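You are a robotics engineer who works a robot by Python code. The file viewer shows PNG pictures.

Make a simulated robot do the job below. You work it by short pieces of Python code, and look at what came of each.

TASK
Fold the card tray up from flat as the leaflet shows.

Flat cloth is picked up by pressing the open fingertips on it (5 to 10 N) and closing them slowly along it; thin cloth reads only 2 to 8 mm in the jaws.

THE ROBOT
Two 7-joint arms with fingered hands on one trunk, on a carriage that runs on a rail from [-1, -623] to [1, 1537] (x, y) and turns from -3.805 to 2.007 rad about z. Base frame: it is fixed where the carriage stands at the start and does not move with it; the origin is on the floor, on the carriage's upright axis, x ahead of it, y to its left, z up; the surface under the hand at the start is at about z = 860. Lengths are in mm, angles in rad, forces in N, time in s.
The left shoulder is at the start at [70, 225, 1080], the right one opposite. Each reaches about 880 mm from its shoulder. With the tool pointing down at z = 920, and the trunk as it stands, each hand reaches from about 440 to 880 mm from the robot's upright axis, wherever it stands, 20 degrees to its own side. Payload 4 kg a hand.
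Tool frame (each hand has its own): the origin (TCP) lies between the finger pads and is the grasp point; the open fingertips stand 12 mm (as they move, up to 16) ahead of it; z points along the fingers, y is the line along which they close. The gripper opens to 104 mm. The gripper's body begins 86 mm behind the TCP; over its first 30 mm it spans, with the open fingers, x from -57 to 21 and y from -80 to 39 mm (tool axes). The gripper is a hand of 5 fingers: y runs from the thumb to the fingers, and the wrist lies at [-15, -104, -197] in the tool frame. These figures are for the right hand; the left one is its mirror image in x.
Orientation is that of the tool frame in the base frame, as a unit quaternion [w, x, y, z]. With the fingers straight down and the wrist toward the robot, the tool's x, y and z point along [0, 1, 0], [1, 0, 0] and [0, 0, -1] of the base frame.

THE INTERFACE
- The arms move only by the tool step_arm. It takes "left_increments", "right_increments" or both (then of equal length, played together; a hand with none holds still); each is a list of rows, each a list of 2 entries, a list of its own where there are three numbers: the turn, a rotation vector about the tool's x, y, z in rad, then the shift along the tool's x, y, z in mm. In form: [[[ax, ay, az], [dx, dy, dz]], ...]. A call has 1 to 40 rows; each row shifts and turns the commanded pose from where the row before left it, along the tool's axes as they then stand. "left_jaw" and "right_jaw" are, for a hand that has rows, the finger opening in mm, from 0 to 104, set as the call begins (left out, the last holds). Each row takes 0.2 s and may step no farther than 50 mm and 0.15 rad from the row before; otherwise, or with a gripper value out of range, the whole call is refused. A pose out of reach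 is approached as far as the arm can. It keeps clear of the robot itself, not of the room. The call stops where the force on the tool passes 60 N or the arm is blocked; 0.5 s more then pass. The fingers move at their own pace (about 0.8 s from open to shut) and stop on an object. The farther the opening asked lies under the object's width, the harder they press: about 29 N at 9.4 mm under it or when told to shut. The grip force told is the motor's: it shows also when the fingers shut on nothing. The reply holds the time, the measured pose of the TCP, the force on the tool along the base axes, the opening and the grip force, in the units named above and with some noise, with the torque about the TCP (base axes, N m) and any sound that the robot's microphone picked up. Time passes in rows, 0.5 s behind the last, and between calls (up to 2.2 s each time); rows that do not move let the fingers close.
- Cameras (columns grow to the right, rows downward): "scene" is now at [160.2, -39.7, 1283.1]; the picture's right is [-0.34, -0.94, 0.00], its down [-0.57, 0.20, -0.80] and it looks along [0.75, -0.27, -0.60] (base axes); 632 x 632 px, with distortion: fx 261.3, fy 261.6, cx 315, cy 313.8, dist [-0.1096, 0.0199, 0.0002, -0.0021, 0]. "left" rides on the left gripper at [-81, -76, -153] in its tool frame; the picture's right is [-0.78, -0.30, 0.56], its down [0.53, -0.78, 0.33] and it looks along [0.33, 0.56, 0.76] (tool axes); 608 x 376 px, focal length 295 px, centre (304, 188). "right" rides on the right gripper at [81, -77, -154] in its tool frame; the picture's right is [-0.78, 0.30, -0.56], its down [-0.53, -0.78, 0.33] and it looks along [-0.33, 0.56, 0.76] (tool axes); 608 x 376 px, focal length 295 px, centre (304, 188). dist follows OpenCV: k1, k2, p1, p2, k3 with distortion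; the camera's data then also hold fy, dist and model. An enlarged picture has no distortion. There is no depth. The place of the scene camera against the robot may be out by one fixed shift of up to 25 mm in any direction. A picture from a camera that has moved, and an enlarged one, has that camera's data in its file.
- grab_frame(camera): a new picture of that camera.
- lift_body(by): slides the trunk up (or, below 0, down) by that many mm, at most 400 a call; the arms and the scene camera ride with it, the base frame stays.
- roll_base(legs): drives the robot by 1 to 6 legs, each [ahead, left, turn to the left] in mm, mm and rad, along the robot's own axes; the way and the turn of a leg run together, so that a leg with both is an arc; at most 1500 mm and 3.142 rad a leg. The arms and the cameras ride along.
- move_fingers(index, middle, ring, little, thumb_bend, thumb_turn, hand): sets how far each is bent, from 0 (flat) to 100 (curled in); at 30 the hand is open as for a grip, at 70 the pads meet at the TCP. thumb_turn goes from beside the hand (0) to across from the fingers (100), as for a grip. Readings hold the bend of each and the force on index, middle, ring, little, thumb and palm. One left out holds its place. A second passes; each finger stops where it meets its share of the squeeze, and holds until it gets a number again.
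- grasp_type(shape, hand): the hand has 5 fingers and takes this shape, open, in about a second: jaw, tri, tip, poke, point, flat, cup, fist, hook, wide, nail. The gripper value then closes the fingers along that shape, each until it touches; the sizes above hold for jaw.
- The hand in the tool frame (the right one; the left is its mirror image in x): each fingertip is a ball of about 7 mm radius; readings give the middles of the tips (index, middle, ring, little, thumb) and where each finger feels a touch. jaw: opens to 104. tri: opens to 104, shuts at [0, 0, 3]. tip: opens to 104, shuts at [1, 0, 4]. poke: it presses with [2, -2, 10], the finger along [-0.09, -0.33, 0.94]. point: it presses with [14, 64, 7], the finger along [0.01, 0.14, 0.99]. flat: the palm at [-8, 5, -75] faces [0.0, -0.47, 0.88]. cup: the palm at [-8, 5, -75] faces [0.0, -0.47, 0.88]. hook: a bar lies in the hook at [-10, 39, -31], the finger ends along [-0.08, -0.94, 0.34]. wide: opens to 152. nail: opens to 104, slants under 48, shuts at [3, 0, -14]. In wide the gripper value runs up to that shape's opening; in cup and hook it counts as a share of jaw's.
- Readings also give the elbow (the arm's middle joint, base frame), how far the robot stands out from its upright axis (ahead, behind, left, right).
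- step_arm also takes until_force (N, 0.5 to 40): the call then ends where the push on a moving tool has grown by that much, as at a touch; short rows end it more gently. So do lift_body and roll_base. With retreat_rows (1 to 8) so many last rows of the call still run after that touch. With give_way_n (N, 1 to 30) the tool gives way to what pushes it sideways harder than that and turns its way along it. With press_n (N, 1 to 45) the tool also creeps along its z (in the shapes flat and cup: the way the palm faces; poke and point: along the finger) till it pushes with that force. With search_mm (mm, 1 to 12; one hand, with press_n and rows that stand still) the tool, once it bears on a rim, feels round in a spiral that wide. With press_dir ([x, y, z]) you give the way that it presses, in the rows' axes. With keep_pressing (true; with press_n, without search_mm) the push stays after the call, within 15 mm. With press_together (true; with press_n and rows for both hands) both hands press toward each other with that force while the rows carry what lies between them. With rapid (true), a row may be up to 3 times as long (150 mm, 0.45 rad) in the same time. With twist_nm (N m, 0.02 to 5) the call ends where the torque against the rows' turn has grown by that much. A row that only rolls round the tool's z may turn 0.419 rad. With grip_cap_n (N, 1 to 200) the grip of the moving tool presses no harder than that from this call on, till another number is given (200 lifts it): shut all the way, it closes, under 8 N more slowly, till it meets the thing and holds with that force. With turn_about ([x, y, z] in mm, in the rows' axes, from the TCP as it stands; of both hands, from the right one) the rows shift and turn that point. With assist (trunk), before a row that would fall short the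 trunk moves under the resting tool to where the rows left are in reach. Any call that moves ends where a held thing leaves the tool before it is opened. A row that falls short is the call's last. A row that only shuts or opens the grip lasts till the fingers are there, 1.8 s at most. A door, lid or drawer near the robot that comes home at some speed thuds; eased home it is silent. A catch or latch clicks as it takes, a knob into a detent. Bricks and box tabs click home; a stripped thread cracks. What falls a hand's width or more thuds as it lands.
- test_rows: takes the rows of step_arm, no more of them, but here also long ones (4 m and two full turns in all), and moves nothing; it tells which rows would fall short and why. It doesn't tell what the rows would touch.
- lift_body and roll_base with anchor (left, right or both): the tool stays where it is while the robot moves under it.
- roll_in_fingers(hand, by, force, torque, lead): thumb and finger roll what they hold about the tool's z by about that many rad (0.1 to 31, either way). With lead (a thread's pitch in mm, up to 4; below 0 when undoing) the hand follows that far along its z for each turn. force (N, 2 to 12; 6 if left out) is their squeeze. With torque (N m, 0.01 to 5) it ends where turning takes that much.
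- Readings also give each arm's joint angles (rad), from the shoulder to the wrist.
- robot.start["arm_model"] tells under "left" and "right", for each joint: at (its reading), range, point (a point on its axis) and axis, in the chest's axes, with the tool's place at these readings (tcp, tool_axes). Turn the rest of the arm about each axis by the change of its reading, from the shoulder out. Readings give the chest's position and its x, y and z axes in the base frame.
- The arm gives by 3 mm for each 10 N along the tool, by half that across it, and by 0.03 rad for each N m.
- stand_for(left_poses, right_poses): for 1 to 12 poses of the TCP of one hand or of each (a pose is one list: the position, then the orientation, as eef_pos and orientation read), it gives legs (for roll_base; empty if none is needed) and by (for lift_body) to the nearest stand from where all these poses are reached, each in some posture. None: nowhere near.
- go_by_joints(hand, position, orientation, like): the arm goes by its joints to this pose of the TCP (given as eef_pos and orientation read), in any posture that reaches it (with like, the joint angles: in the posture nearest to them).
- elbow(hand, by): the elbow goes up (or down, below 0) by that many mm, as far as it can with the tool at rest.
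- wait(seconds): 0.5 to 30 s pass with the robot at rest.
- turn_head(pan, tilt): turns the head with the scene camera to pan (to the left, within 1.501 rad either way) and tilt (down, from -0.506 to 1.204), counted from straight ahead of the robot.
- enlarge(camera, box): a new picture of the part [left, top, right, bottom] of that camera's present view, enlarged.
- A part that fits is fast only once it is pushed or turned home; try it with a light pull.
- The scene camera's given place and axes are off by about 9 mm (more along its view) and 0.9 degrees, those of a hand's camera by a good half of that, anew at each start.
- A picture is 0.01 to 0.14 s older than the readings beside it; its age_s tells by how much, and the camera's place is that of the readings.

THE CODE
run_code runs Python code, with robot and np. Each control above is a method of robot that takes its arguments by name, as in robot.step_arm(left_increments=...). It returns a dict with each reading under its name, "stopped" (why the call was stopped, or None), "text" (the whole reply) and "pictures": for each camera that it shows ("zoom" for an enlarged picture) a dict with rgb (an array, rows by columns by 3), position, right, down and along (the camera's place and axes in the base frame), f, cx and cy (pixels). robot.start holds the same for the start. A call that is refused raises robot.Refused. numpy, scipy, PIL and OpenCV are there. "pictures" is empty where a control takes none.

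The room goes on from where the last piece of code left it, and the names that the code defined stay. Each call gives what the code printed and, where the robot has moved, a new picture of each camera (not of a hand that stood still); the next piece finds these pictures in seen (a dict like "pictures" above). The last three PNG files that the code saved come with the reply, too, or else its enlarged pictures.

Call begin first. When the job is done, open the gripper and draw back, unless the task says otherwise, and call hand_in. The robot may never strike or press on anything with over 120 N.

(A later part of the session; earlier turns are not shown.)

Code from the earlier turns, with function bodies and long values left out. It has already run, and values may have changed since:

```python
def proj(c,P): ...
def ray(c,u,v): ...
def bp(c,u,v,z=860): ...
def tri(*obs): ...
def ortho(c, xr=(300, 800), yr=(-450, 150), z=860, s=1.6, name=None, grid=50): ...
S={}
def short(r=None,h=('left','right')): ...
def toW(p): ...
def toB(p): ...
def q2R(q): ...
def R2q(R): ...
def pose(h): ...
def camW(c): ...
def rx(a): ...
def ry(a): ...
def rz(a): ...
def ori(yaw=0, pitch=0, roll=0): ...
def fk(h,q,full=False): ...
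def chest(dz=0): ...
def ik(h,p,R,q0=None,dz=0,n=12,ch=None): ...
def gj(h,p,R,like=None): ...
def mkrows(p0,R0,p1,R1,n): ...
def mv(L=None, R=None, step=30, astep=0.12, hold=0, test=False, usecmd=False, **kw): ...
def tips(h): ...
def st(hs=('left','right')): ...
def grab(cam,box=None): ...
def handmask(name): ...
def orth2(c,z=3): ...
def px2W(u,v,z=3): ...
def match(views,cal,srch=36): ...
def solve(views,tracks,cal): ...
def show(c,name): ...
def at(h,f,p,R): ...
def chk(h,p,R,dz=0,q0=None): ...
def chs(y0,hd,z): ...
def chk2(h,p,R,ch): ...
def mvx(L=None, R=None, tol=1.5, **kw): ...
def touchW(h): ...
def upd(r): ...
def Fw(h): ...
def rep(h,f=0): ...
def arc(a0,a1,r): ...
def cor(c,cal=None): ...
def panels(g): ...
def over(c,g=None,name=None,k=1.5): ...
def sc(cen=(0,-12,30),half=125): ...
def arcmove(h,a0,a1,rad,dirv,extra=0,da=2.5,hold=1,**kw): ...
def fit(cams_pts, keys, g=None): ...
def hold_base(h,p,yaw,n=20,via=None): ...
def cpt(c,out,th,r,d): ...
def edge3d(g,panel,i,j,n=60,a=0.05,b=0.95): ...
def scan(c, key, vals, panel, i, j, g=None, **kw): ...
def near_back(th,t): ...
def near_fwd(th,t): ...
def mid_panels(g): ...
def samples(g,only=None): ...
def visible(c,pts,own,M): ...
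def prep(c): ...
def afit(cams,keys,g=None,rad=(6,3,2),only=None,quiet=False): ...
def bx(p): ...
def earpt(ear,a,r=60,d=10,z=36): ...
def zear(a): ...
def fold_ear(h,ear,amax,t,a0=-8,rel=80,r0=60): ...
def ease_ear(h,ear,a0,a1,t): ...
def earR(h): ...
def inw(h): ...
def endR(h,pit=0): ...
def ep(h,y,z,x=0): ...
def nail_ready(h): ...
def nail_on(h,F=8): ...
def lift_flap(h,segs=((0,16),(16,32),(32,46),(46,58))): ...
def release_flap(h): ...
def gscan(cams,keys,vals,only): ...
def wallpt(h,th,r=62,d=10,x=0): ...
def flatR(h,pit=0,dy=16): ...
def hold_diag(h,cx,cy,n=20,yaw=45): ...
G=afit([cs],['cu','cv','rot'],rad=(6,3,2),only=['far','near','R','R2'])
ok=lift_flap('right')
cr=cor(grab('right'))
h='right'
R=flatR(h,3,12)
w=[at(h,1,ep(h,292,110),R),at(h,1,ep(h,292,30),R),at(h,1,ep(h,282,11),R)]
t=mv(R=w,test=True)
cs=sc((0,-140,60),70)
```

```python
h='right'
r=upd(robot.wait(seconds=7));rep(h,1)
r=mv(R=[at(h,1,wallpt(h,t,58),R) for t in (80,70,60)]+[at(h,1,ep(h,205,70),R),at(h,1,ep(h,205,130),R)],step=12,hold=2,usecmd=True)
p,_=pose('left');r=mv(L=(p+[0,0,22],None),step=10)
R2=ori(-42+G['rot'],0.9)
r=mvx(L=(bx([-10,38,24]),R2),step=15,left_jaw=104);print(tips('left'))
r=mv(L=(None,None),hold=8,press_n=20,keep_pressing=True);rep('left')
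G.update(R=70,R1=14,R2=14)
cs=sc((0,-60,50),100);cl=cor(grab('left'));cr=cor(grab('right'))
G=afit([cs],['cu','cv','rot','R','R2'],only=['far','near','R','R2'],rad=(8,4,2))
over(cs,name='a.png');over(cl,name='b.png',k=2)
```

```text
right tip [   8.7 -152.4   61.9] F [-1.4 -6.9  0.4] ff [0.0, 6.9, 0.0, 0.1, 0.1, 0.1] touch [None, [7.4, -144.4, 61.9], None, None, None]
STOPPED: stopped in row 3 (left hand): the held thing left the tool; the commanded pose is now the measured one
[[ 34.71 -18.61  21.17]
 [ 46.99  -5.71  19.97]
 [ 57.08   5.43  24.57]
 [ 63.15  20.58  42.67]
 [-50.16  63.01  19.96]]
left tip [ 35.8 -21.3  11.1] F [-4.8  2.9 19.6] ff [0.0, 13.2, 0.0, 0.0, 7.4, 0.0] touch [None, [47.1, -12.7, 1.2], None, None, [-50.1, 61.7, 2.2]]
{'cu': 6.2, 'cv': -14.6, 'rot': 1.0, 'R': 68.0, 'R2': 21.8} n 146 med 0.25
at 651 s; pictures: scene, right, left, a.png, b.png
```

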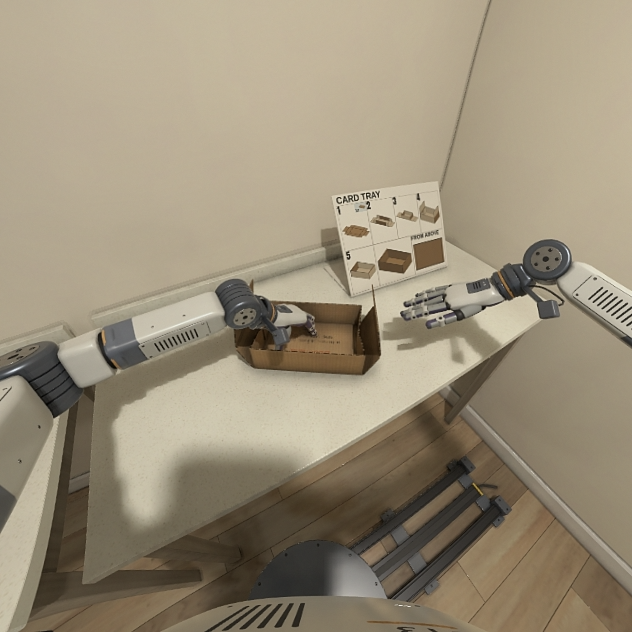

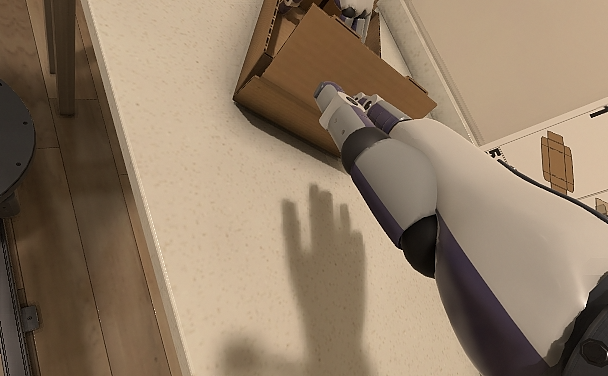

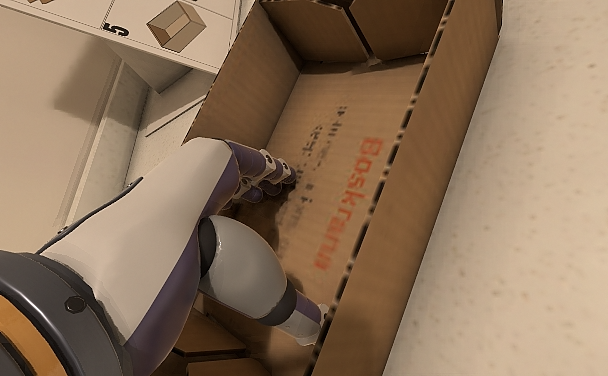

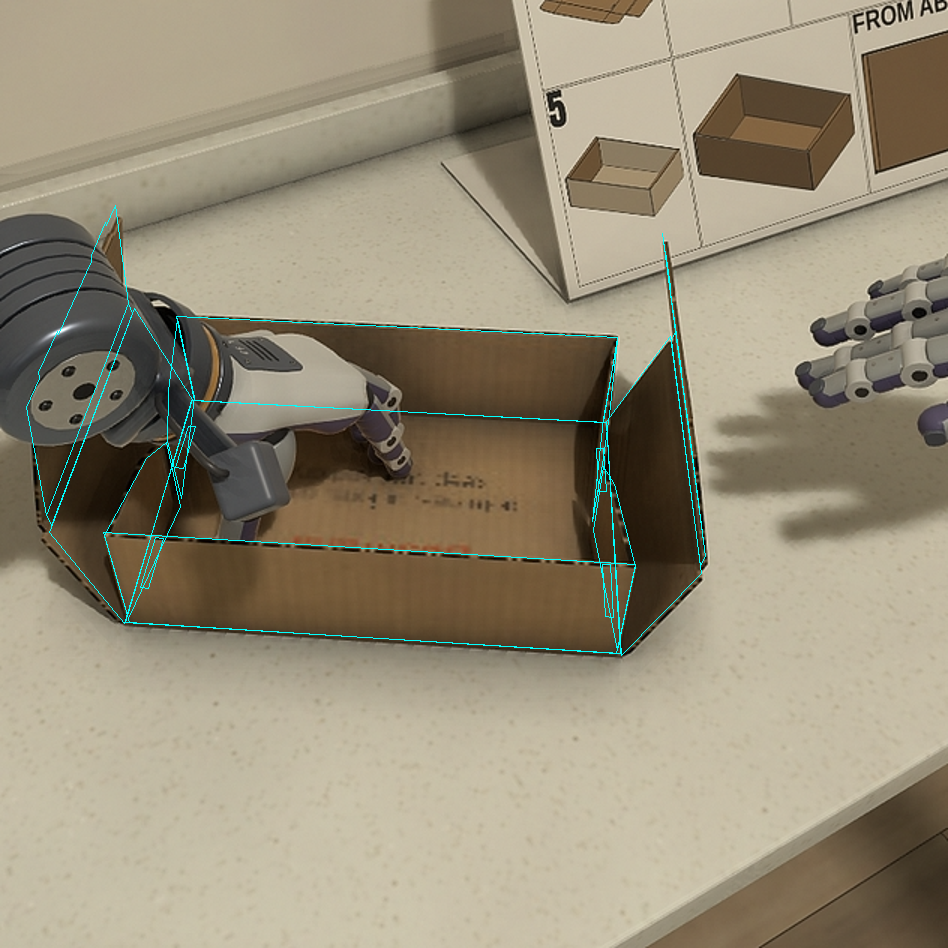

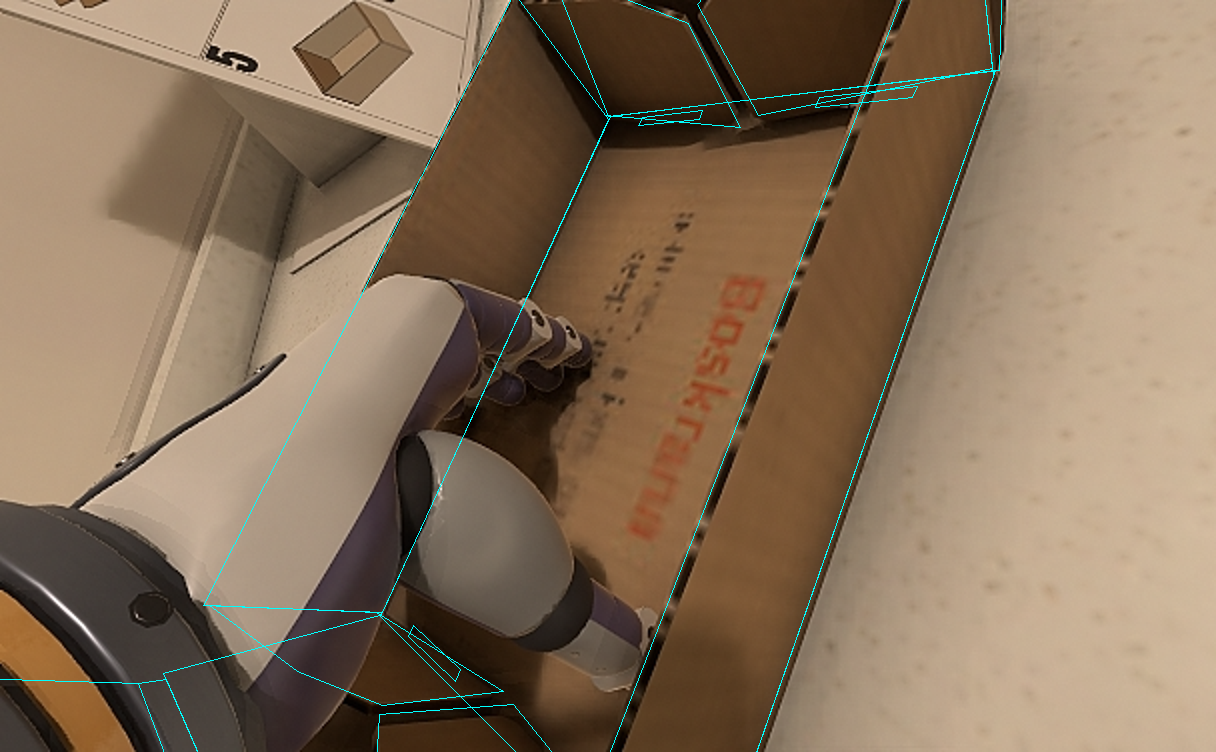

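```python
r=mvx(R=[([0,-300,200],None),([-10,-230,230],ori(30,-10))])
r=upd(robot.grasp_type(shape='point',hand='right'));r=upd(robot.wait(seconds=2));print(S['right_fingertips'])
R=ori(8,-15);h='right'
def farin(a,z=None,y=-50):
    t=np.radians(a);p=bx([82+62*np.cos(t)-9.5*np.sin(t),y,2.5+62*np.sin(t)+9.5*np.cos(t)])
    if z:p[2]=z
    return at(h,0,p,R)
w=[farin(104,200),farin(104,110),farin(104)]
t=mv(R=w,test=True)
r=mvx(R=w[:2]);r=mv(R=w[2],step=10,hold=2,usecmd=True);rep(h)
for a in(97,92,86,77):
    r=mv(R=farin(a),step=4,hold=2,usecmd=True);print(a,end=' ');rep(h)
r=upd(robot.wait(seconds=2))
r=mv(R=[farin(90),farin(102),farin(102,130)],step=8,hold=2,usecmd=True)
cs=sc((0,-60,50),100);cl=cor(grab('left'));cr=cor(grab('right'))
for c in(cs,cl,cr): g=afit([c],['near','far'],only=['far','near'],rad=(8,4,2))
over(cr,name='a.png',k=2)
```

```text
[[13.5, 62.3, -0.5], [-9.1, -6.6, -57.1], [-25.2, -9.9, -63.7], [-37.1, -9.4, -67.4], [18.2, 30.5, -26.7]]
every row is in reach
right fingertips at the last pose, as now bent (base frame): [[549.0, -283.0, 920.0], [491.0, -281.0, 993.0], [483.0, -294.0, 999.0], [479.0, -306.0, 1003.0], [529.0, -269.0, 954.0]]
right tip [ 64.6 -64.3  58.8] F [-0.2 -0.8  0.7] ff [0.0, 0.0, 0.0, 0.0, 0.1, 0.1] touch None
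97 right tip [ 71.7 -64.2  63.1] F [ 0.4  0.7 -0.3] ff [0.1, 0.0, 0.1, 0.0, 0.0, 0.1] touch None
92 right tip [ 77.  -61.9  64.1] F [-0.1 -0.6 -0.2] ff [0.3, 0.1, 0.0, 0.0, 0.1, 0.1] touch [[86.1, -62.5, 74.6], None, None, None, None]
86 right tip [ 82.2 -65.1  65.1] F [-0.5 -0.1  0.2] ff [0.7, 0.0, 0.0, 0.0, 0.1, 0.1] touch [[90.0, -66.7, 66.1], None, None, None, None]
77 right tip [ 92.7 -62.2  65.9] F [-1.4  0.   0.2] ff [1.3, 0.1, 0.0, 0.0, 0.0, 0.0] touch [[100.9, -64.3, 66.7], None, None, None, None]
{'near': 89.7, 'far': 90.8} n 83 med 0.15
{'near': 89.8, 'far': 93.3} n 55 med 0.16
{'near': 91.4, 'far': 89.6} n 71 med 0.15
at 671 s; pictures: scene, right, left, a.png
```

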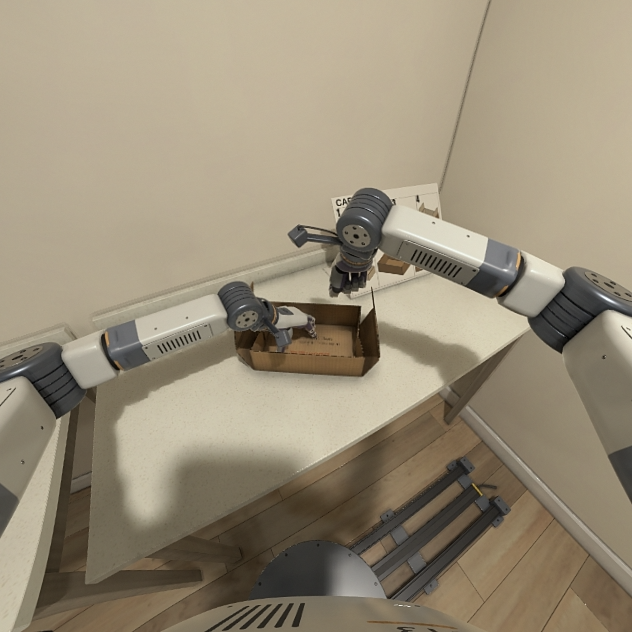

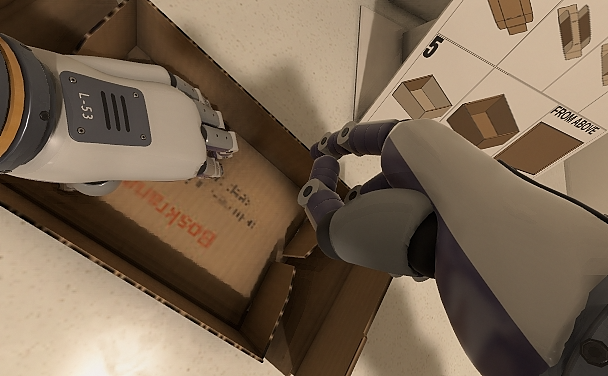

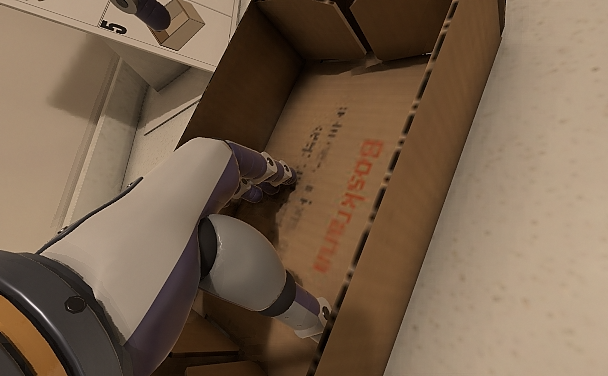

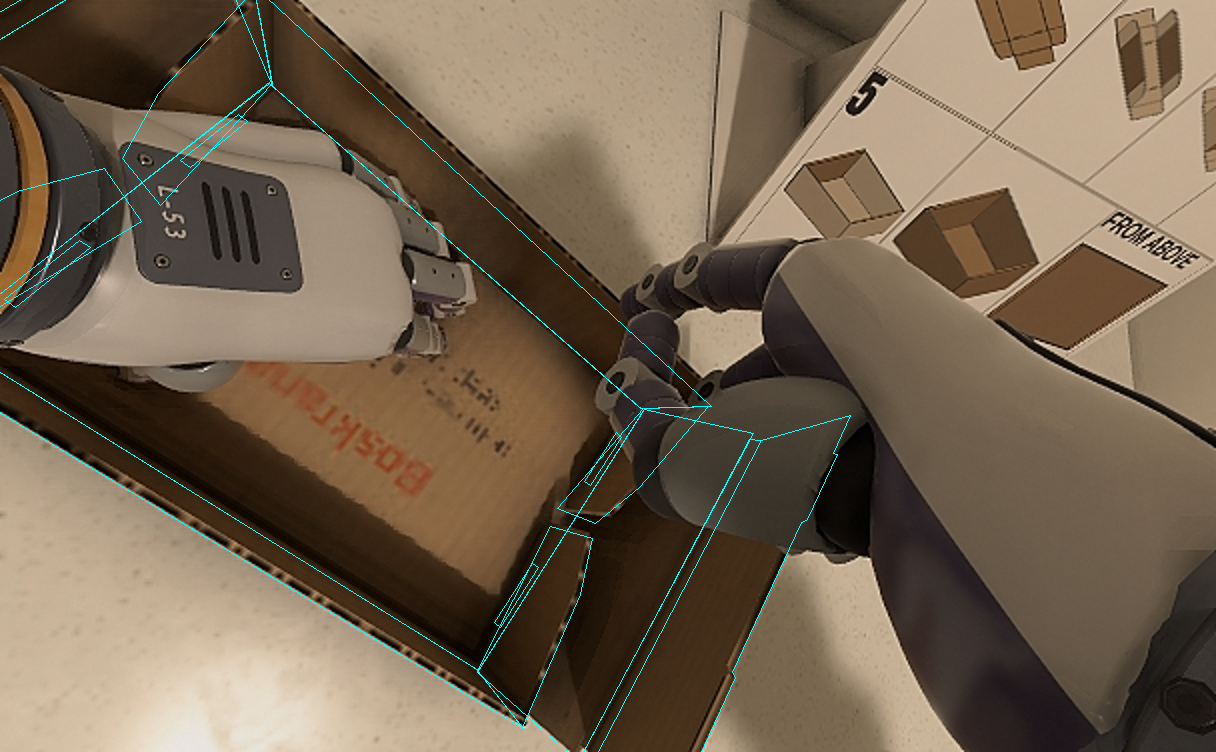

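```python
G.update(far=90.7,near=90)
def prefold_pt(h,b,r=54,d=11):
    t=np.radians(b);s=r*np.sin(t)-d*np.cos(t);z=78+r*np.cos(t)+d*np.sin(t)
    return ep(h,124.5-s,z)
def prefold_R(h,b): return flatR(h,float(np.interp(b,[60,125],[-8,-24])),6)
def prefold(h,bs):
    K=h[0].upper()
    for seg in bs:
        r=mv(**{K:[at(h,1,prefold_pt(h,b),prefold_R(h,b)) for b in seg]},step=7,astep=0.05,hold=2,usecmd=True);print(seg[-1],end=' ');rep(h,1)
        if r['stopped'] or sum(S[h+'_finger forces'])>8: return False
    return True
h='right';p,_=pose(h)
r=mvx(R=[([p[0],p[1],220],None),([-10,-230,230],ori(30,-10)),([0,-320,210],prefold_R(h,30))])
r=upd(robot.grasp_type(shape='flat',hand='right'));r=upd(robot.wait(seconds=2))
w=[at(h,1,ep(h,185,170),prefold_R(h,30)),at(h,1,ep(h,175,126),prefold_R(h,30))]
t=mv(R=w+[at(h,1,prefold_pt(h,b),prefold_R(h,b)) for b in(30,60,90,128)],test=True)
r=mvx(R=w);rep(h,1)
ok=prefold(h,[[20],[32,44],[54,64],[74,84],[92,100]])
cs=sc((0,-120,60),70);show(cs,'a.png');show(cor(grab('left')),'b.png')
```

```text
every row is in reach
right fingertips at the last pose, as now bent (base frame): [[462.0, -262.0, 922.0], [485.0, -271.0, 913.0], [498.0, -290.0, 920.0], [505.0, -316.0, 940.0], [423.0, -266.0, 958.0]]
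right tip [   9.1 -190.1  125. ] F [-0.1  0.1  0. ] ff [0.0, 0.0, 0.0, 0.0, 0.0, 0.1] touch None
20 right tip [   6.9 -131.2  132.1] F [ 0.5 -0.9  1.1] ff [0.0, 0.2, 0.1, 0.0, 0.0, 0.0] touch [None, [3.3, -124.0, 129.1], None, None, None]
44 right tip [   8.1 -111.1  125.4] F [-0.5 -1.   0.3] ff [0.0, 0.7, 0.0, 0.0, 0.0, 0.1] touch [None, [4.2, -103.9, 122.9], None, None, None]
64 right tip [  7.3 -96.7 112.5] F [ 1.3 -0.6  1.2] ff [0.0, 1.1, 0.0, 0.0, 0.1, 0.0] touch [None, [5.8, -93.9, 107.0], None, None, None]
84 right tip [  5.5 -88.5  94.2] F [ 0.4 -0.8  2.8] ff [0.0, 2.2, 0.1, 0.1, 0.0, 0.1] touch [None, [5.5, -87.5, 88.7], None, None, None]
100 right tip [  8.  -82.3  80.7] F [-0.5  0.9  1.9] ff [0.1, 1.8, 0.0, 0.1, 0.1, 0.1] touch [None, [8.3, -83.0, 74.2], None, None, None]
at 686 s; pictures: scene, right, a.png, b.png
```

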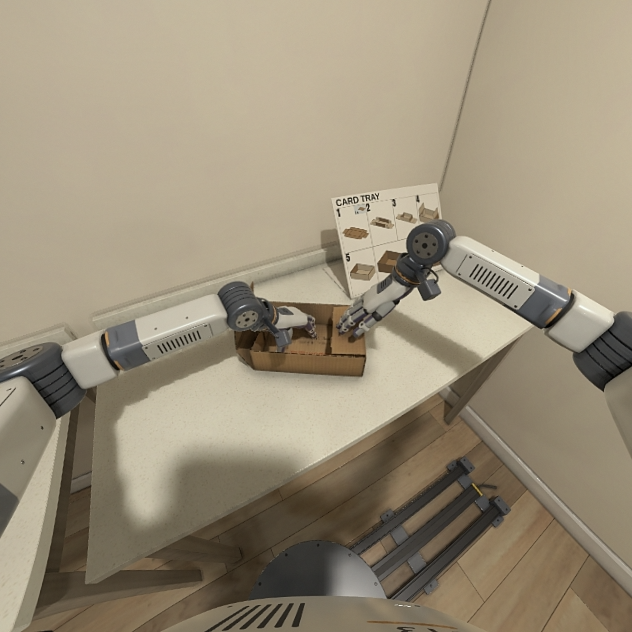

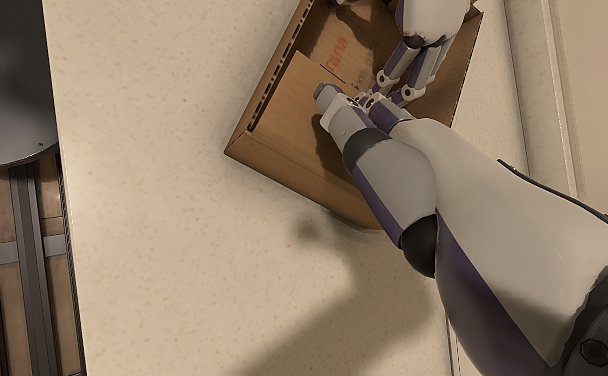

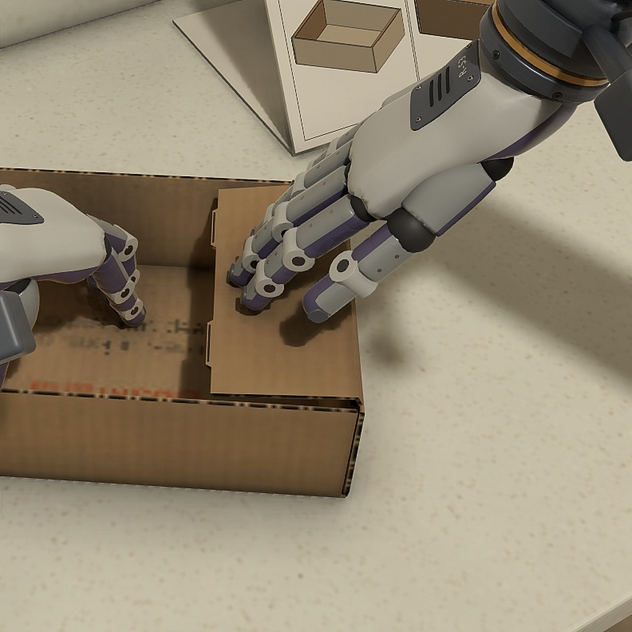

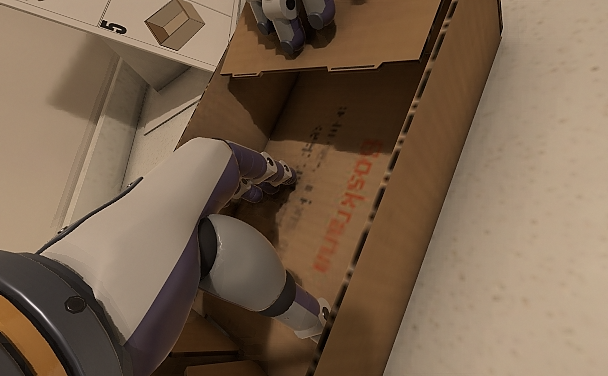

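```python
ok=prefold(h,[[108,114],[120,125],[130]])
r=upd(robot.wait(seconds=8));rep(h,1)
cs=sc((0,-120,60),70);show(cs,'a.png');show(cor(grab('left')),'b.png')
```

```text
114 right tip [  5.7 -86.3  68.2] F [-0.1 -0.8  1.4] ff [0.0, 2.0, 0.0, 0.1, 0.0, 0.0] touch [None, [6.1, -88.5, 62.8], None, None, None]
125 right tip [  6.  -89.4  56.7] F [0.6 1.1 1.9] ff [0.1, 1.6, 0.0, 0.1, 0.0, 0.0] touch [None, [5.4, -92.1, 52.6], None, None, None]
130 right tip [  6.3 -90.   54.2] F [0.8 1.  2.3] ff [0.0, 1.8, 0.0, 0.1, 0.1, 0.0] touch [None, [6.5, -94.1, 49.4], None, None, None]
right tip [  7.7 -88.1  54.5] F [-0.6  0.1  0.1] ff [0.1, 0.8, 0.3, 0.0, 0.0, 0.1] touch [None, [7.8, -92.4, 49.6], None, None, None]
at 697 s; pictures: scene, right, a.png, b.png
```

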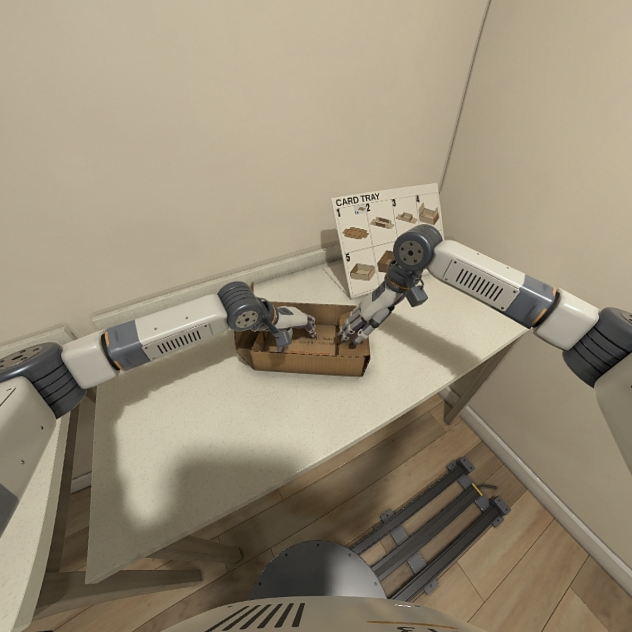

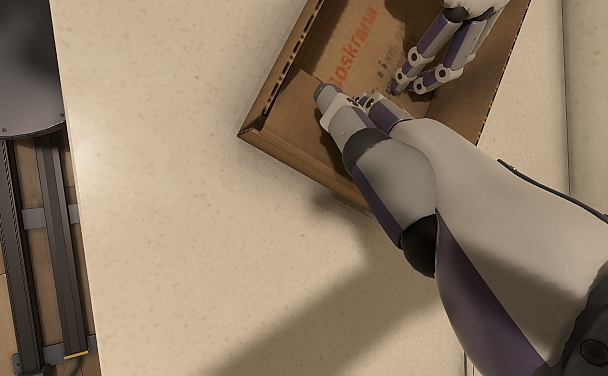

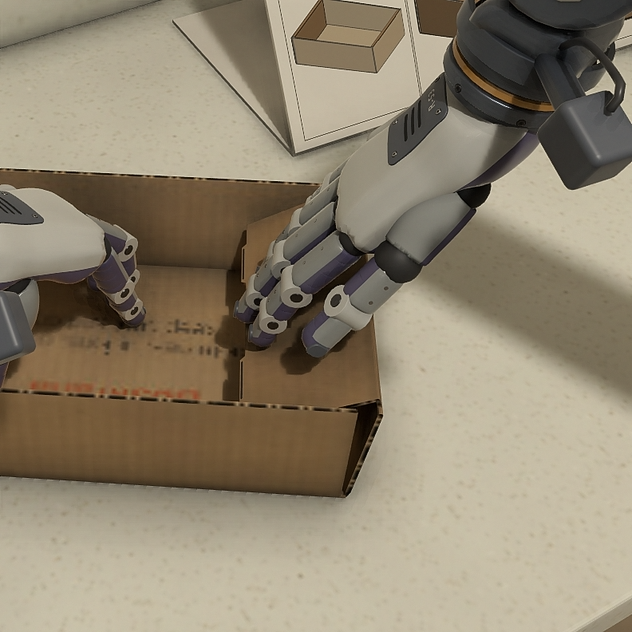

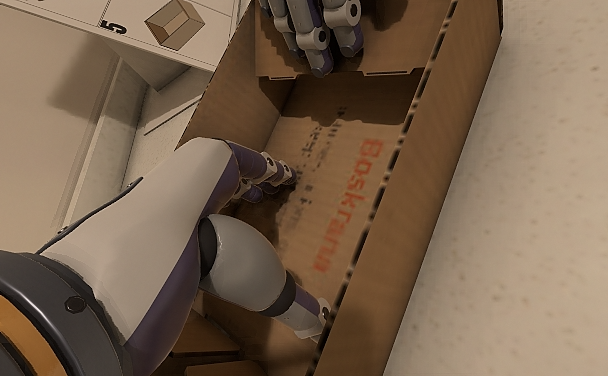

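```python
K='R'
r=mv(R=[at(h,1,prefold_pt(h,b),prefold_R(h,125)) for b in(120,105,90,75)]+[at(h,1,ep(h,90,170),prefold_R(h,125))],step=7,hold=2,usecmd=True);rep(h,1)
r=mvx(R=(ep(h,150,200),endR(h,10)))
r=upd(robot.grasp_type(shape='jaw',hand=h))
JT={}
for op in(104,80,65,50,35,20,10):
    r=mv(R=(None,None),hold=5,right_jaw=op,usecmd=True);JT[op]=np.array(S['right_fingertips']);print(op,S['right_opening'],S['right_fingertips'])
r=mv(R=(None,None),hold=5,right_jaw=80,usecmd=True)
G.update(R=72,R1=50,R2=50)
cs=sc((0,-120,60),70);cl=cor(grab('left'));cr=cor(grab('right'))
print(gscan([cs],['R'],np.arange(55,92,1.),['R']))
print(gscan([cs,cr],['R1','R2'],np.arange(25,70,1.),['R2']))
G=afit([cs,cr],['R','R1','R2'],only=['R','R2'],rad=(6,4,2))
over(cs,name='a.png');over(cr,name='b.png',k=2)
```

```text
right tip [   5.6 -108.   171.7] F [-0.1 -0.3 -0.4] ff [0.0, 0.0, 0.0, 0.0, 0.1, 0.0] touch None
104 95.8 [[6.0, 59.4, 2.9], [-10.0, 59.1, 4.7], [-27.8, 58.8, 0.5], [-42.3, 54.0, -18.0], [0.0, -60.1, 1.1]]
80 79.4 [[5.8, 46.4, 3.4], [-11.1, 47.1, 3.9], [-28.4, 48.7, 0.6], [-42.8, 44.0, -13.5], [0.2, -48.1, 3.1]]
65 65.4 [[5.5, 40.2, 3.9], [-10.3, 39.5, 3.2], [-26.9, 39.4, 0.0], [-43.1, 42.1, -11.8], [0.4, -40.2, 3.2]]
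50 49.8 [[6.3, 32.2, 4.7], [-10.7, 32.2, 3.1], [-26.9, 32.3, 0.4], [-42.5, 34.4, -12.3], [0.2, -32.9, 3.4]]
35 35.5 [[5.9, 24.9, 3.9], [-11.7, 24.7, 4.1], [-27.2, 25.2, 0.8], [-43.3, 27.3, -12.2], [1.3, -25.3, 2.8]]
20 18.5 [[6.8, 17.5, 4.4], [-11.1, 17.1, 4.1], [-26.9, 18.5, 0.7], [-41.8, 18.0, -11.6], [-0.3, -18.3, 2.7]]
10 9.8 [[5.4, 11.8, 3.9], [-10.7, 12.4, 4.0], [-27.9, 12.6, 0.7], [-42.2, 13.9, -12.7], [0.4, -12.8, 3.6]]
68.0
50.0
{'R': 67.6, 'R1': 28.0, 'R2': 73.5} n 79 med 0.56
at 721 s; pictures: scene, right, a.png, b.png
```

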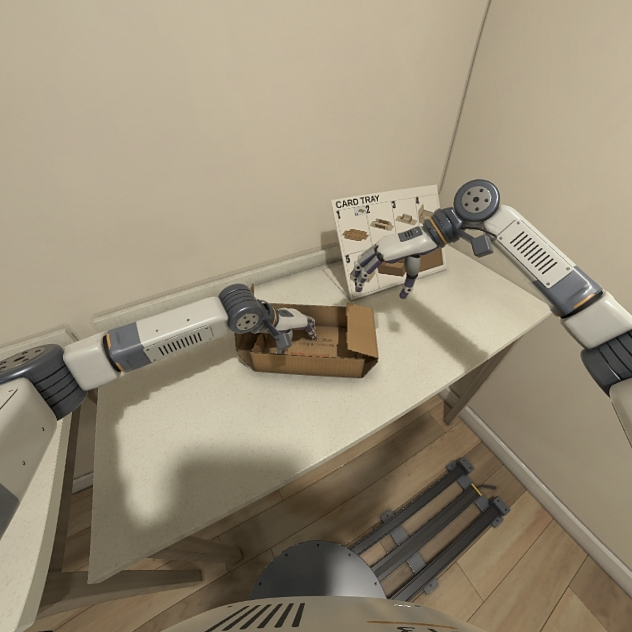

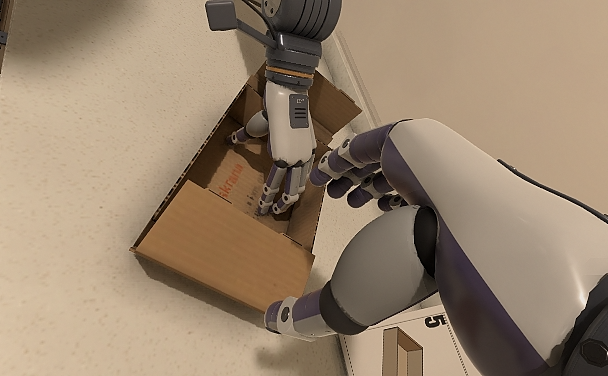

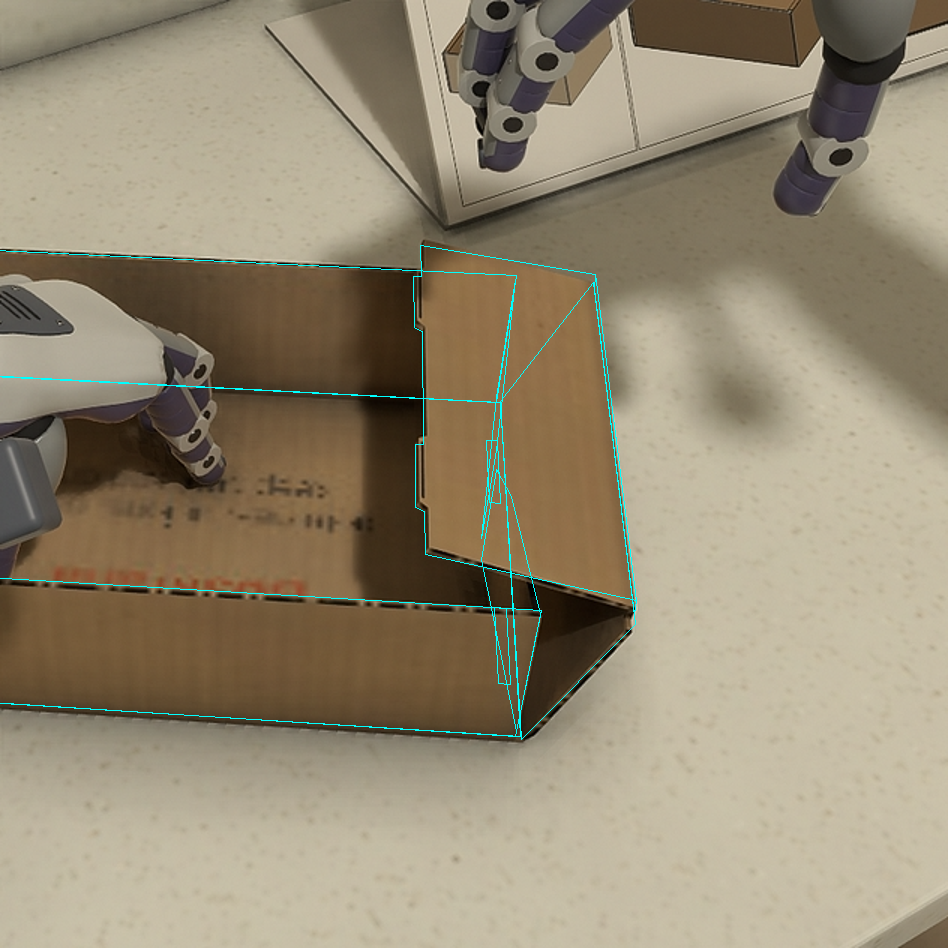

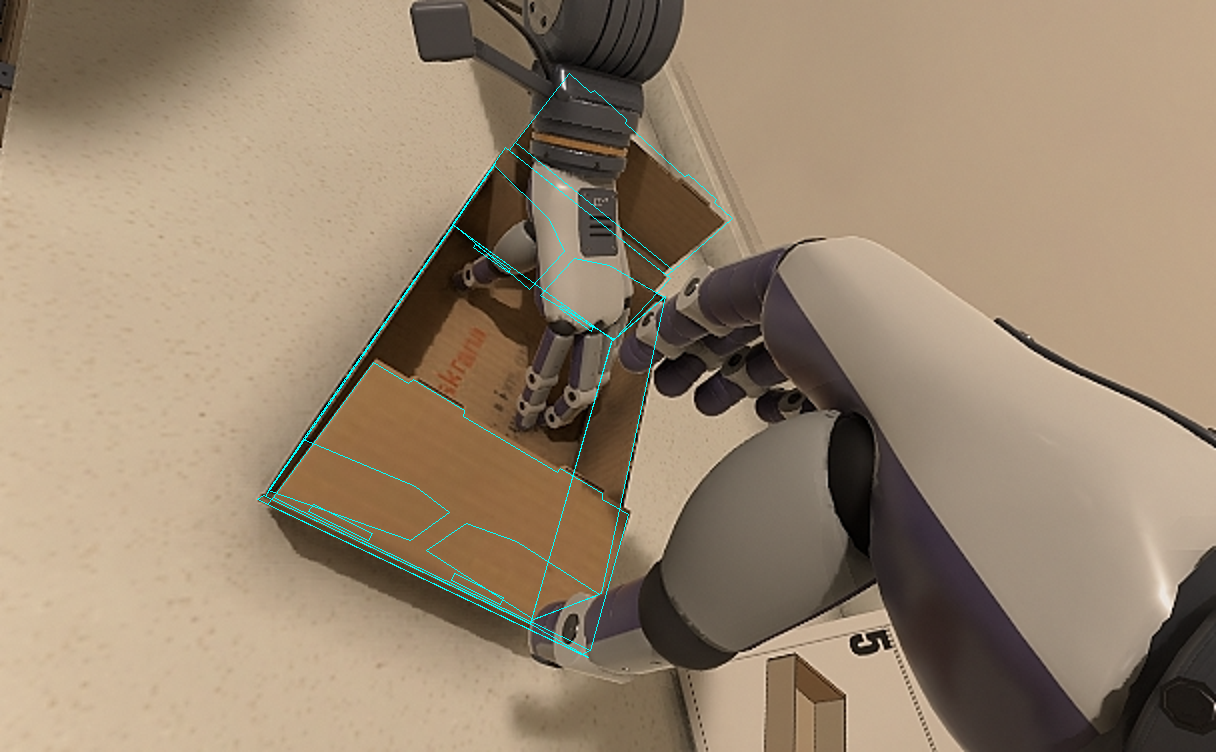

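```python
def pinch_pose(h,st_,zt,pit,op,x=-5):
    R=endR(h,pit);th=np.array([0,-(op/2+7.7),3.]);return (ep(h,130-st_,zt,x)-R@th,R)
def pinch_cfg(g,r=48,st_=-7.5,hs=8.5):
    t=np.radians(g);f=np.array([hs+r*np.cos(t)+10*np.sin(t),78.5-r*np.sin(t)+10*np.cos(t)])
    zt=np.interp(g,[10,30,50,70,85],[45,44,40,36,32]);d=f-[st_,zt]
    return st_,zt,np.degrees(np.arctan2(d[1],d[0])),np.hypot(*d)-15.4
def tosz(h,p):
    q=rz(-G['rot'])@(np.array(p)-bx([0,0,0]));return [round(130-abs(q[1]),1),round(q[2],1)]
def prep_(h):
    T=tips(h);print('thumb',tosz(h,T[4]),'mid',tosz(h,T[1]),'F',Fw(h),'ff',S[h+'_finger forces'],'op',S[h+'_opening'],'touch',[None if t is None else tosz(h,t) for t in (touchW(h) or [])])
def pinch_in(h):
    K=h[0].upper()
    w=[pinch_pose(h,-55,150,25,84),pinch_pose(h,-55,80,38,84),pinch_pose(h,-50,46,40,84)]
    t=mv(**{K:w+[pinch_pose(h,*pinch_cfg(g)) for g in(-5,30,85)]},test=True)
    if 'short' in t['text']:return False
    r=mvx(**{K:w},**{h+'_jaw':84});prep_(h);st(h)
    for s in(-25,-15,-10,-7.5):
        r=mv(**{K:pinch_pose(h,s,45,40,84)},step=5,hold=2,usecmd=True);prep_(h)
        if S[h+'_finger forces'][4]>4:break
    return True
ok=pinch_in('right')
cs=sc((0,-140,60),70);show(cs,'a.png')
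```

```text
every row is in reach
right fingertips at the last pose, as now bent (base frame): [[477.0, -264.0, 891.0], [492.0, -273.0, 891.0], [506.0, -281.0, 895.0], [520.0, -289.0, 910.0], [431.0, -347.0, 893.0]]
thumb [np.float64(-51.1), np.float64(47.2)] mid [np.float64(25.2), np.float64(110.9)] F [-0.8 -0.4  0.2] ff [0.1, 0.1, 0.1, 0.0, 0.0, 0.1] op 84.4 touch []
right p [0.4, -159.4, 81.7] y [-0.02, 0.76, 0.65] z [-0.01, 0.65, -0.76] F [-0.8, -0.4, 0.2] ff [0.1, 0.1, 0.1, 0.0, 0.0, 0.1] open 84.4 q [0.74, 0.67, -0.71, 1.32, 2.21, -1.17, -1.4]
thumb [np.float64(-27.2), np.float64(46.2)] mid [np.float64(49.1), np.float64(109.7)] F [-0.1 -0.3  0.5] ff [0.0, 0.0, 0.0, 0.1, 0.0, 0.0] op 84.4 touch []
thumb [np.float64(-16.8), np.float64(46.2)] mid [np.float64(59.8), np.float64(109.9)] F [-0.3 -0.7 -0.1] ff [0.1, 0.1, 0.0, 0.0, 0.8, 0.1] op 84.5 touch [None, None, None, None, [np.float64(-9.3), np.float64(48.1)]]
thumb [np.float64(-11.1), np.float64(46.0)] mid [np.float64(65.0), np.float64(109.5)] F [ 0.2 -0.7 -0.4] ff [0.1, 0.1, 0.0, 0.0, 0.7, 0.0] op 82.7 touch [None, None, None, None, [np.float64(-3.6), np.float64(46.6)]]
thumb [np.float64(-8.7), np.float64(46.1)] mid [np.float64(67.4), np.float64(109.6)] F [-0.5 -1.3  0.6] ff [0.1, 0.1, 0.0, 0.0, 1.3, 0.0] op 85.3 touch [None, None, None, None, [np.float64(-2.5), np.float64(45.9)]]
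at 729 s; pictures: scene, right, a.png
```

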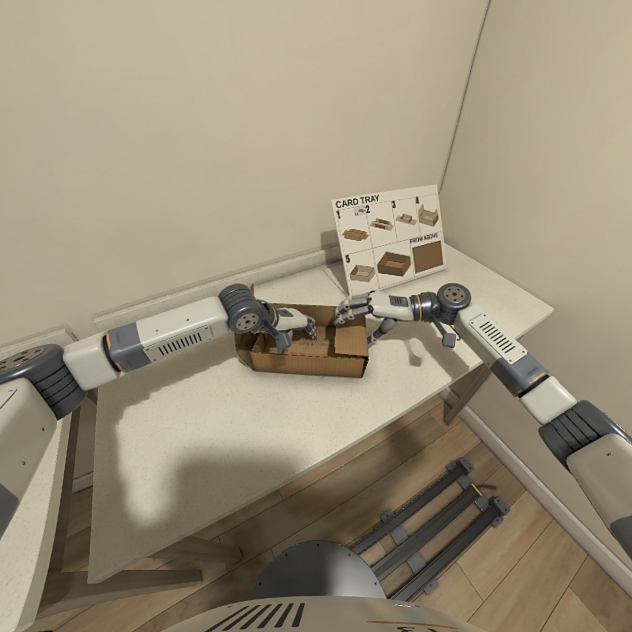

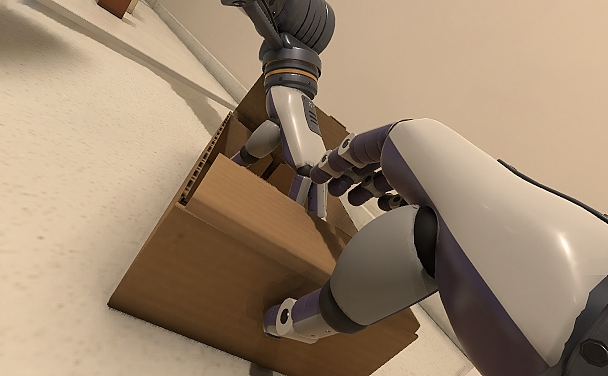

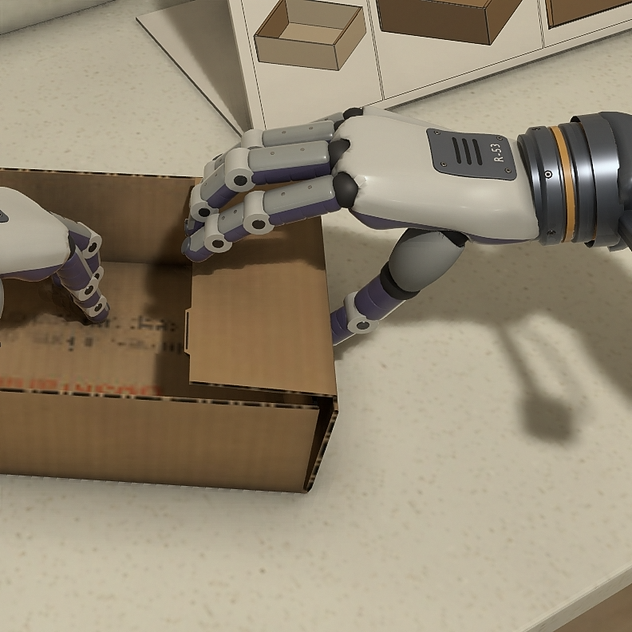

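```python
def tosz(h,p):
    q=rz(-G['rot'])@(np.array(p)-bx([0,0,0]));return [round(float(130-abs(q[1])),1),round(float(q[2]),1)]
def pinch_go(h,gs,st_=-4.5,lim=9):
    K=h[0].upper()
    for g in gs:
        c=pinch_cfg(g,st_=st_)
        r=mv(**{K:pinch_pose(h,*c)},step=4,astep=0.05,hold=3,usecmd=True,**{h+'_jaw':float(c[3])});print(g,np.round(c,1),end=' ');prep_(h)
        snd=[l for l in r['text'].split('\n') if 'sound' in l or 'click' in l or 'heard' in l]
        if snd:print('   ',snd)
        if r['stopped'] or sum(S[h+'_finger forces'][:4])>lim or S[h+'_finger forces'][4]>lim+3:return False
    return True
r=mv(R=pinch_pose(h,-4.5,45,40,84),step=3,hold=2,usecmd=True);prep_(h)
r=mv(R=pinch_pose(h,-5,45,39,74),step=3,hold=3,usecmd=True,right_jaw=74);prep_(h)
ok=pinch_go('right',[-5,12,27,40,52,62])
cs=sc((0,-120,60),70);show(cs,'a.png');show(cor(grab('left')),'b.png')
```

```text
thumb [-6.5, 46.1] mid [70.0, 109.1] F [ 1.4 -0.8  0.2] ff [0.0, 0.0, 0.1, 0.1, 1.5, 0.0] op 83.7 touch [None, None, None, None, [-0.1, 46.0]]
thumb [-7.5, 45.0] mid [64.3, 100.2] F [-0.1 -1.3  0.3] ff [0.0, 0.1, 0.1, 0.0, 1.0, 0.0] op 75.2 touch [None, None, None, None, [-0.8, 44.2]]
-5 [-4.5 45.  38.5 61.2] thumb [-7.5, 44.4] mid [53.7, 92.4] F [-0.4 -1.8 -0.4] ff [0.1, 0.0, 0.0, 0.0, 1.0, 0.1] op 62.3 touch [None, None, None, None, [-0.3, 44.7]]
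12 [-4.5 44.9 28.3 55.1] thumb [-6.7, 45.3] mid [56.2, 78.5] F [ 0.  -0.6 -0.1] ff [0.4, 0.2, 0.1, 0.0, 0.2, 0.0] op 55.6 touch [[55.9, 71.5], None, None, None, None]
27 [-4.5 44.2 19.6 48.6] thumb [-4.7, 46.9] mid [53.8, 66.1] F [-0.7 -1.5  1.7] ff [0.4, 0.0, 0.6, 0.0, 2.0, 0.0] op 44.1 touch [None, None, [43.9, 62.8], None, [1.7, 46.3]]
40 [-4.5 42.  13.3 42.4] thumb [-5.9, 43.7] mid [50.2, 57.1] F [-0.8 -1.6  1.9] ff [0.4, 0.0, 1.1, 0.0, 0.9, 0.1] op 41.9 touch [[44.2, 50.8], None, [40.9, 54.3], None, [0.9, 43.7]]
52 [-4.5 39.6  8.2 35.5] thumb [-6.0, 40.5] mid [42.3, 45.7] F [ 0.  -0.9  2.9] ff [0.6, 0.2, 0.8, 0.0, 2.4, 0.1] op 34.4 touch [[37.4, 42.0], None, [34.4, 46.2], None, [0.9, 40.6]]
62 [-4.5 37.6  4.1 29.1] thumb [-6.0, 38.9] mid [38.1, 41.4] F [-0.1 -0.6  2.4] ff [0.6, 0.0, 0.8, 0.0, 1.4, 0.1] op 29.9 touch [[32.2, 38.6], None, [29.4, 41.4], None, [0.5, 38.6]]
at 742 s; pictures: scene, right, a.png, b.png
```

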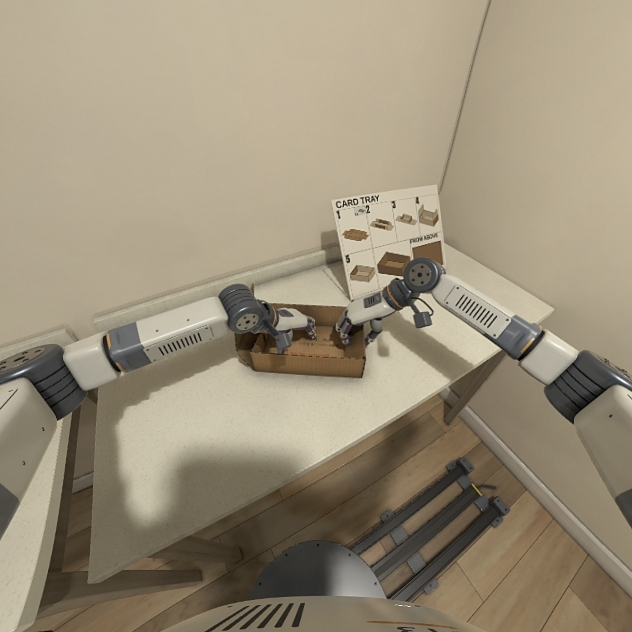

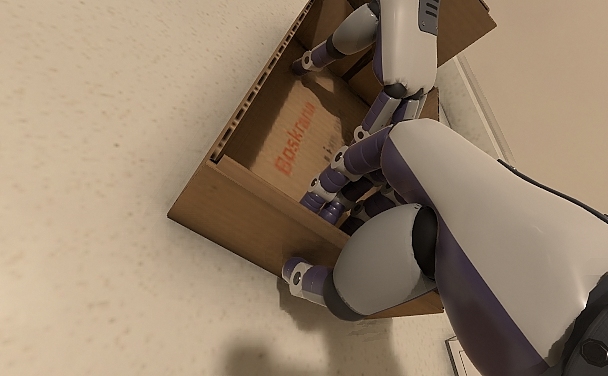

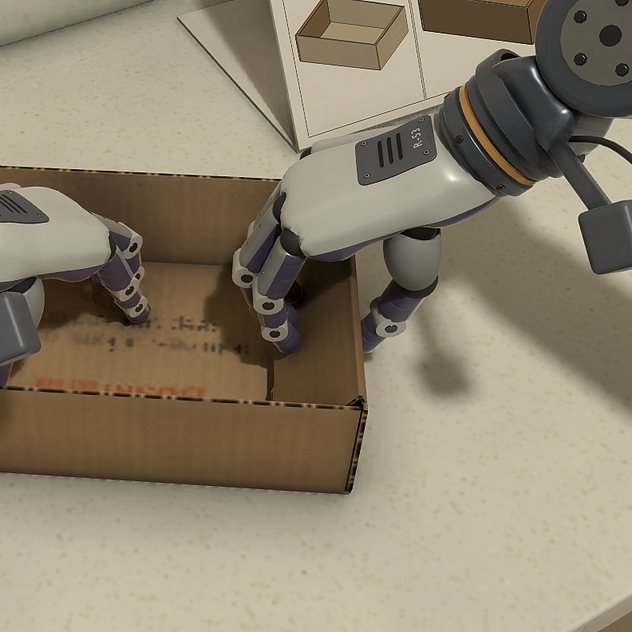

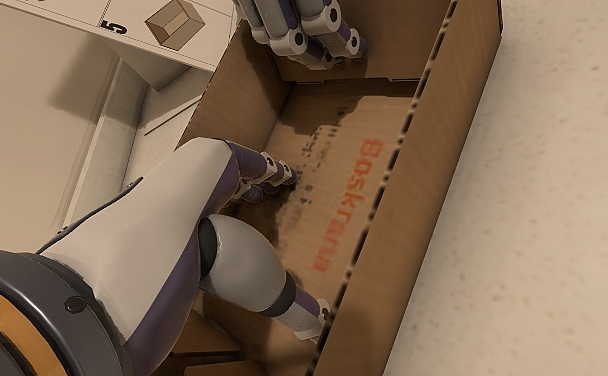

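```python
ok=pinch_go('right',[70,77,84],lim=12)
print(S['text'])
cs=sc((0,-120,60),70);show(cs,'a.png');show(cor(grab('left',[220,0,460,150])),'b.png')
```

```text
70 [-4.5 36.   1.2 23.4] thumb [-5.2, 38.1] mid [32.5, 38.6] F [-0.3 -0.9  2.4] ff [0.4, 0.0, 1.4, 0.0, 2.2, 0.0] op 23.2 touch [[25.1, 35.4], None, [24.4, 40.8], None, [-0.4, 38.1]]
77 [-4.5 34.1 -0.3 18.1] thumb [-4.8, 37.6] mid [26.0, 35.7] F [ 0.8 -1.2  2.4] ff [1.3, 0.2, 1.1, 0.0, 3.9, 0.1] op 19.6 touch [[19.4, 34.4], None, [19.0, 37.4], None, [1.5, 36.8]]
84 [-4.5 32.3 -0.9 12.6] thumb [-5.4, 36.0] mid [22.6, 35.4] F [-0.2 -0.5  4.2] ff [3.2, 1.0, 2.3, 0.0, 6.9, 0.0] op 14.8 touch [[15.4, 34.4], [15.4, 34.4], [14.5, 38.2], None, [0.5, 36.8]]
time: 745.9
left_eef_pos: [538.1, -172.6, 872.2]
left_orientation: [0.018, 0.991, 0.134, 0.002]
left_contact_force: [0.7, -0.6, 19.5]
left_mean force: [-0.27, 0.1, 19.85]
left_still pressing with: 20
left_moment: [-0.08, -0.1, 0.04]
left_opening: 100.5
left_grip_force: 0.3
left_shape: wide
left_bend: [31.0, 30.0, 30.0, 31.0, 17.0, 98.0]
left_finger forces: [0.0, 10.8, 0.0, 0.1, 9.4, 0.0]
left_fingertips: [[-6.2, 57.6, 3.2], [10.5, 60.0, 3.0], [26.7, 59.6, -0.5], [43.5, 57.0, -21.1], [1.2, -59.8, 1.3]]
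left_touch: [-, [9.0, 62.7, 10.8], -, -, [1.4, -60.1, 7.3]]
left_joint angles: [1.119, 0.623, -1.375, 1.651, 1.04, -0.86, 0.26]
left_elbow: [484.8, 250.8, 1089.7]
right_eef_pos: [455.7, -308.2, 898.3]
right_orientation: [0.0, 0.285, 0.959, -0.009]
right_contact_force: [-0.4, -0.3, 4.2]
right_mean force: [-0.73, -1.09, 3.55]
right_moment: [-0.01, 0.04, 0.06]
right_opening: 14.8
right_grip_force: 7.2
right_shape: jaw
right_bend: [66.0, 66.0, 66.0, 68.0, 65.0, 100.0]
right_finger forces: [3.2, 1.0, 2.3, 0.0, 6.9, 0.0]
right_fingertips: [[6.2, 13.1, 3.5], [-10.7, 15.1, 2.7], [-28.1, 12.0, -0.1], [-43.2, 11.8, -12.2], [-1.1, -13.0, 2.5]]
right_touch: [[5.6, 7.9, 3.7], [-10.2, 7.9, 3.8], [-27.9, 6.9, 0.1], -, [-0.4, -7.0, 1.6]]
right_joint angles: [1.094, 0.599, -1.154, 1.426, 1.62, -1.19, -0.838]
right_elbow: [98.0, -457.1, 1080.3]
right joints allow a turn about the tool's z of: [3.491, -2.269]
trunk travel left (down, up): [-703.0, 237.0]
robot x, y, heading: [0.5, 52.8, -0.498]
stands out: [663.0, 926.0, 1555.0, 849.0]
chest position: [-2.9, 56.4, 1208.2]
chest axes: [[0.8774, -0.4798, 0.0028], [0.4798, 0.8774, 0.0003], [-0.0026, 0.0011, 1.0]]
head pan, tilt: [0.002, 0.75]
at 746 s; pictures: scene, right, a.png, b.png
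```

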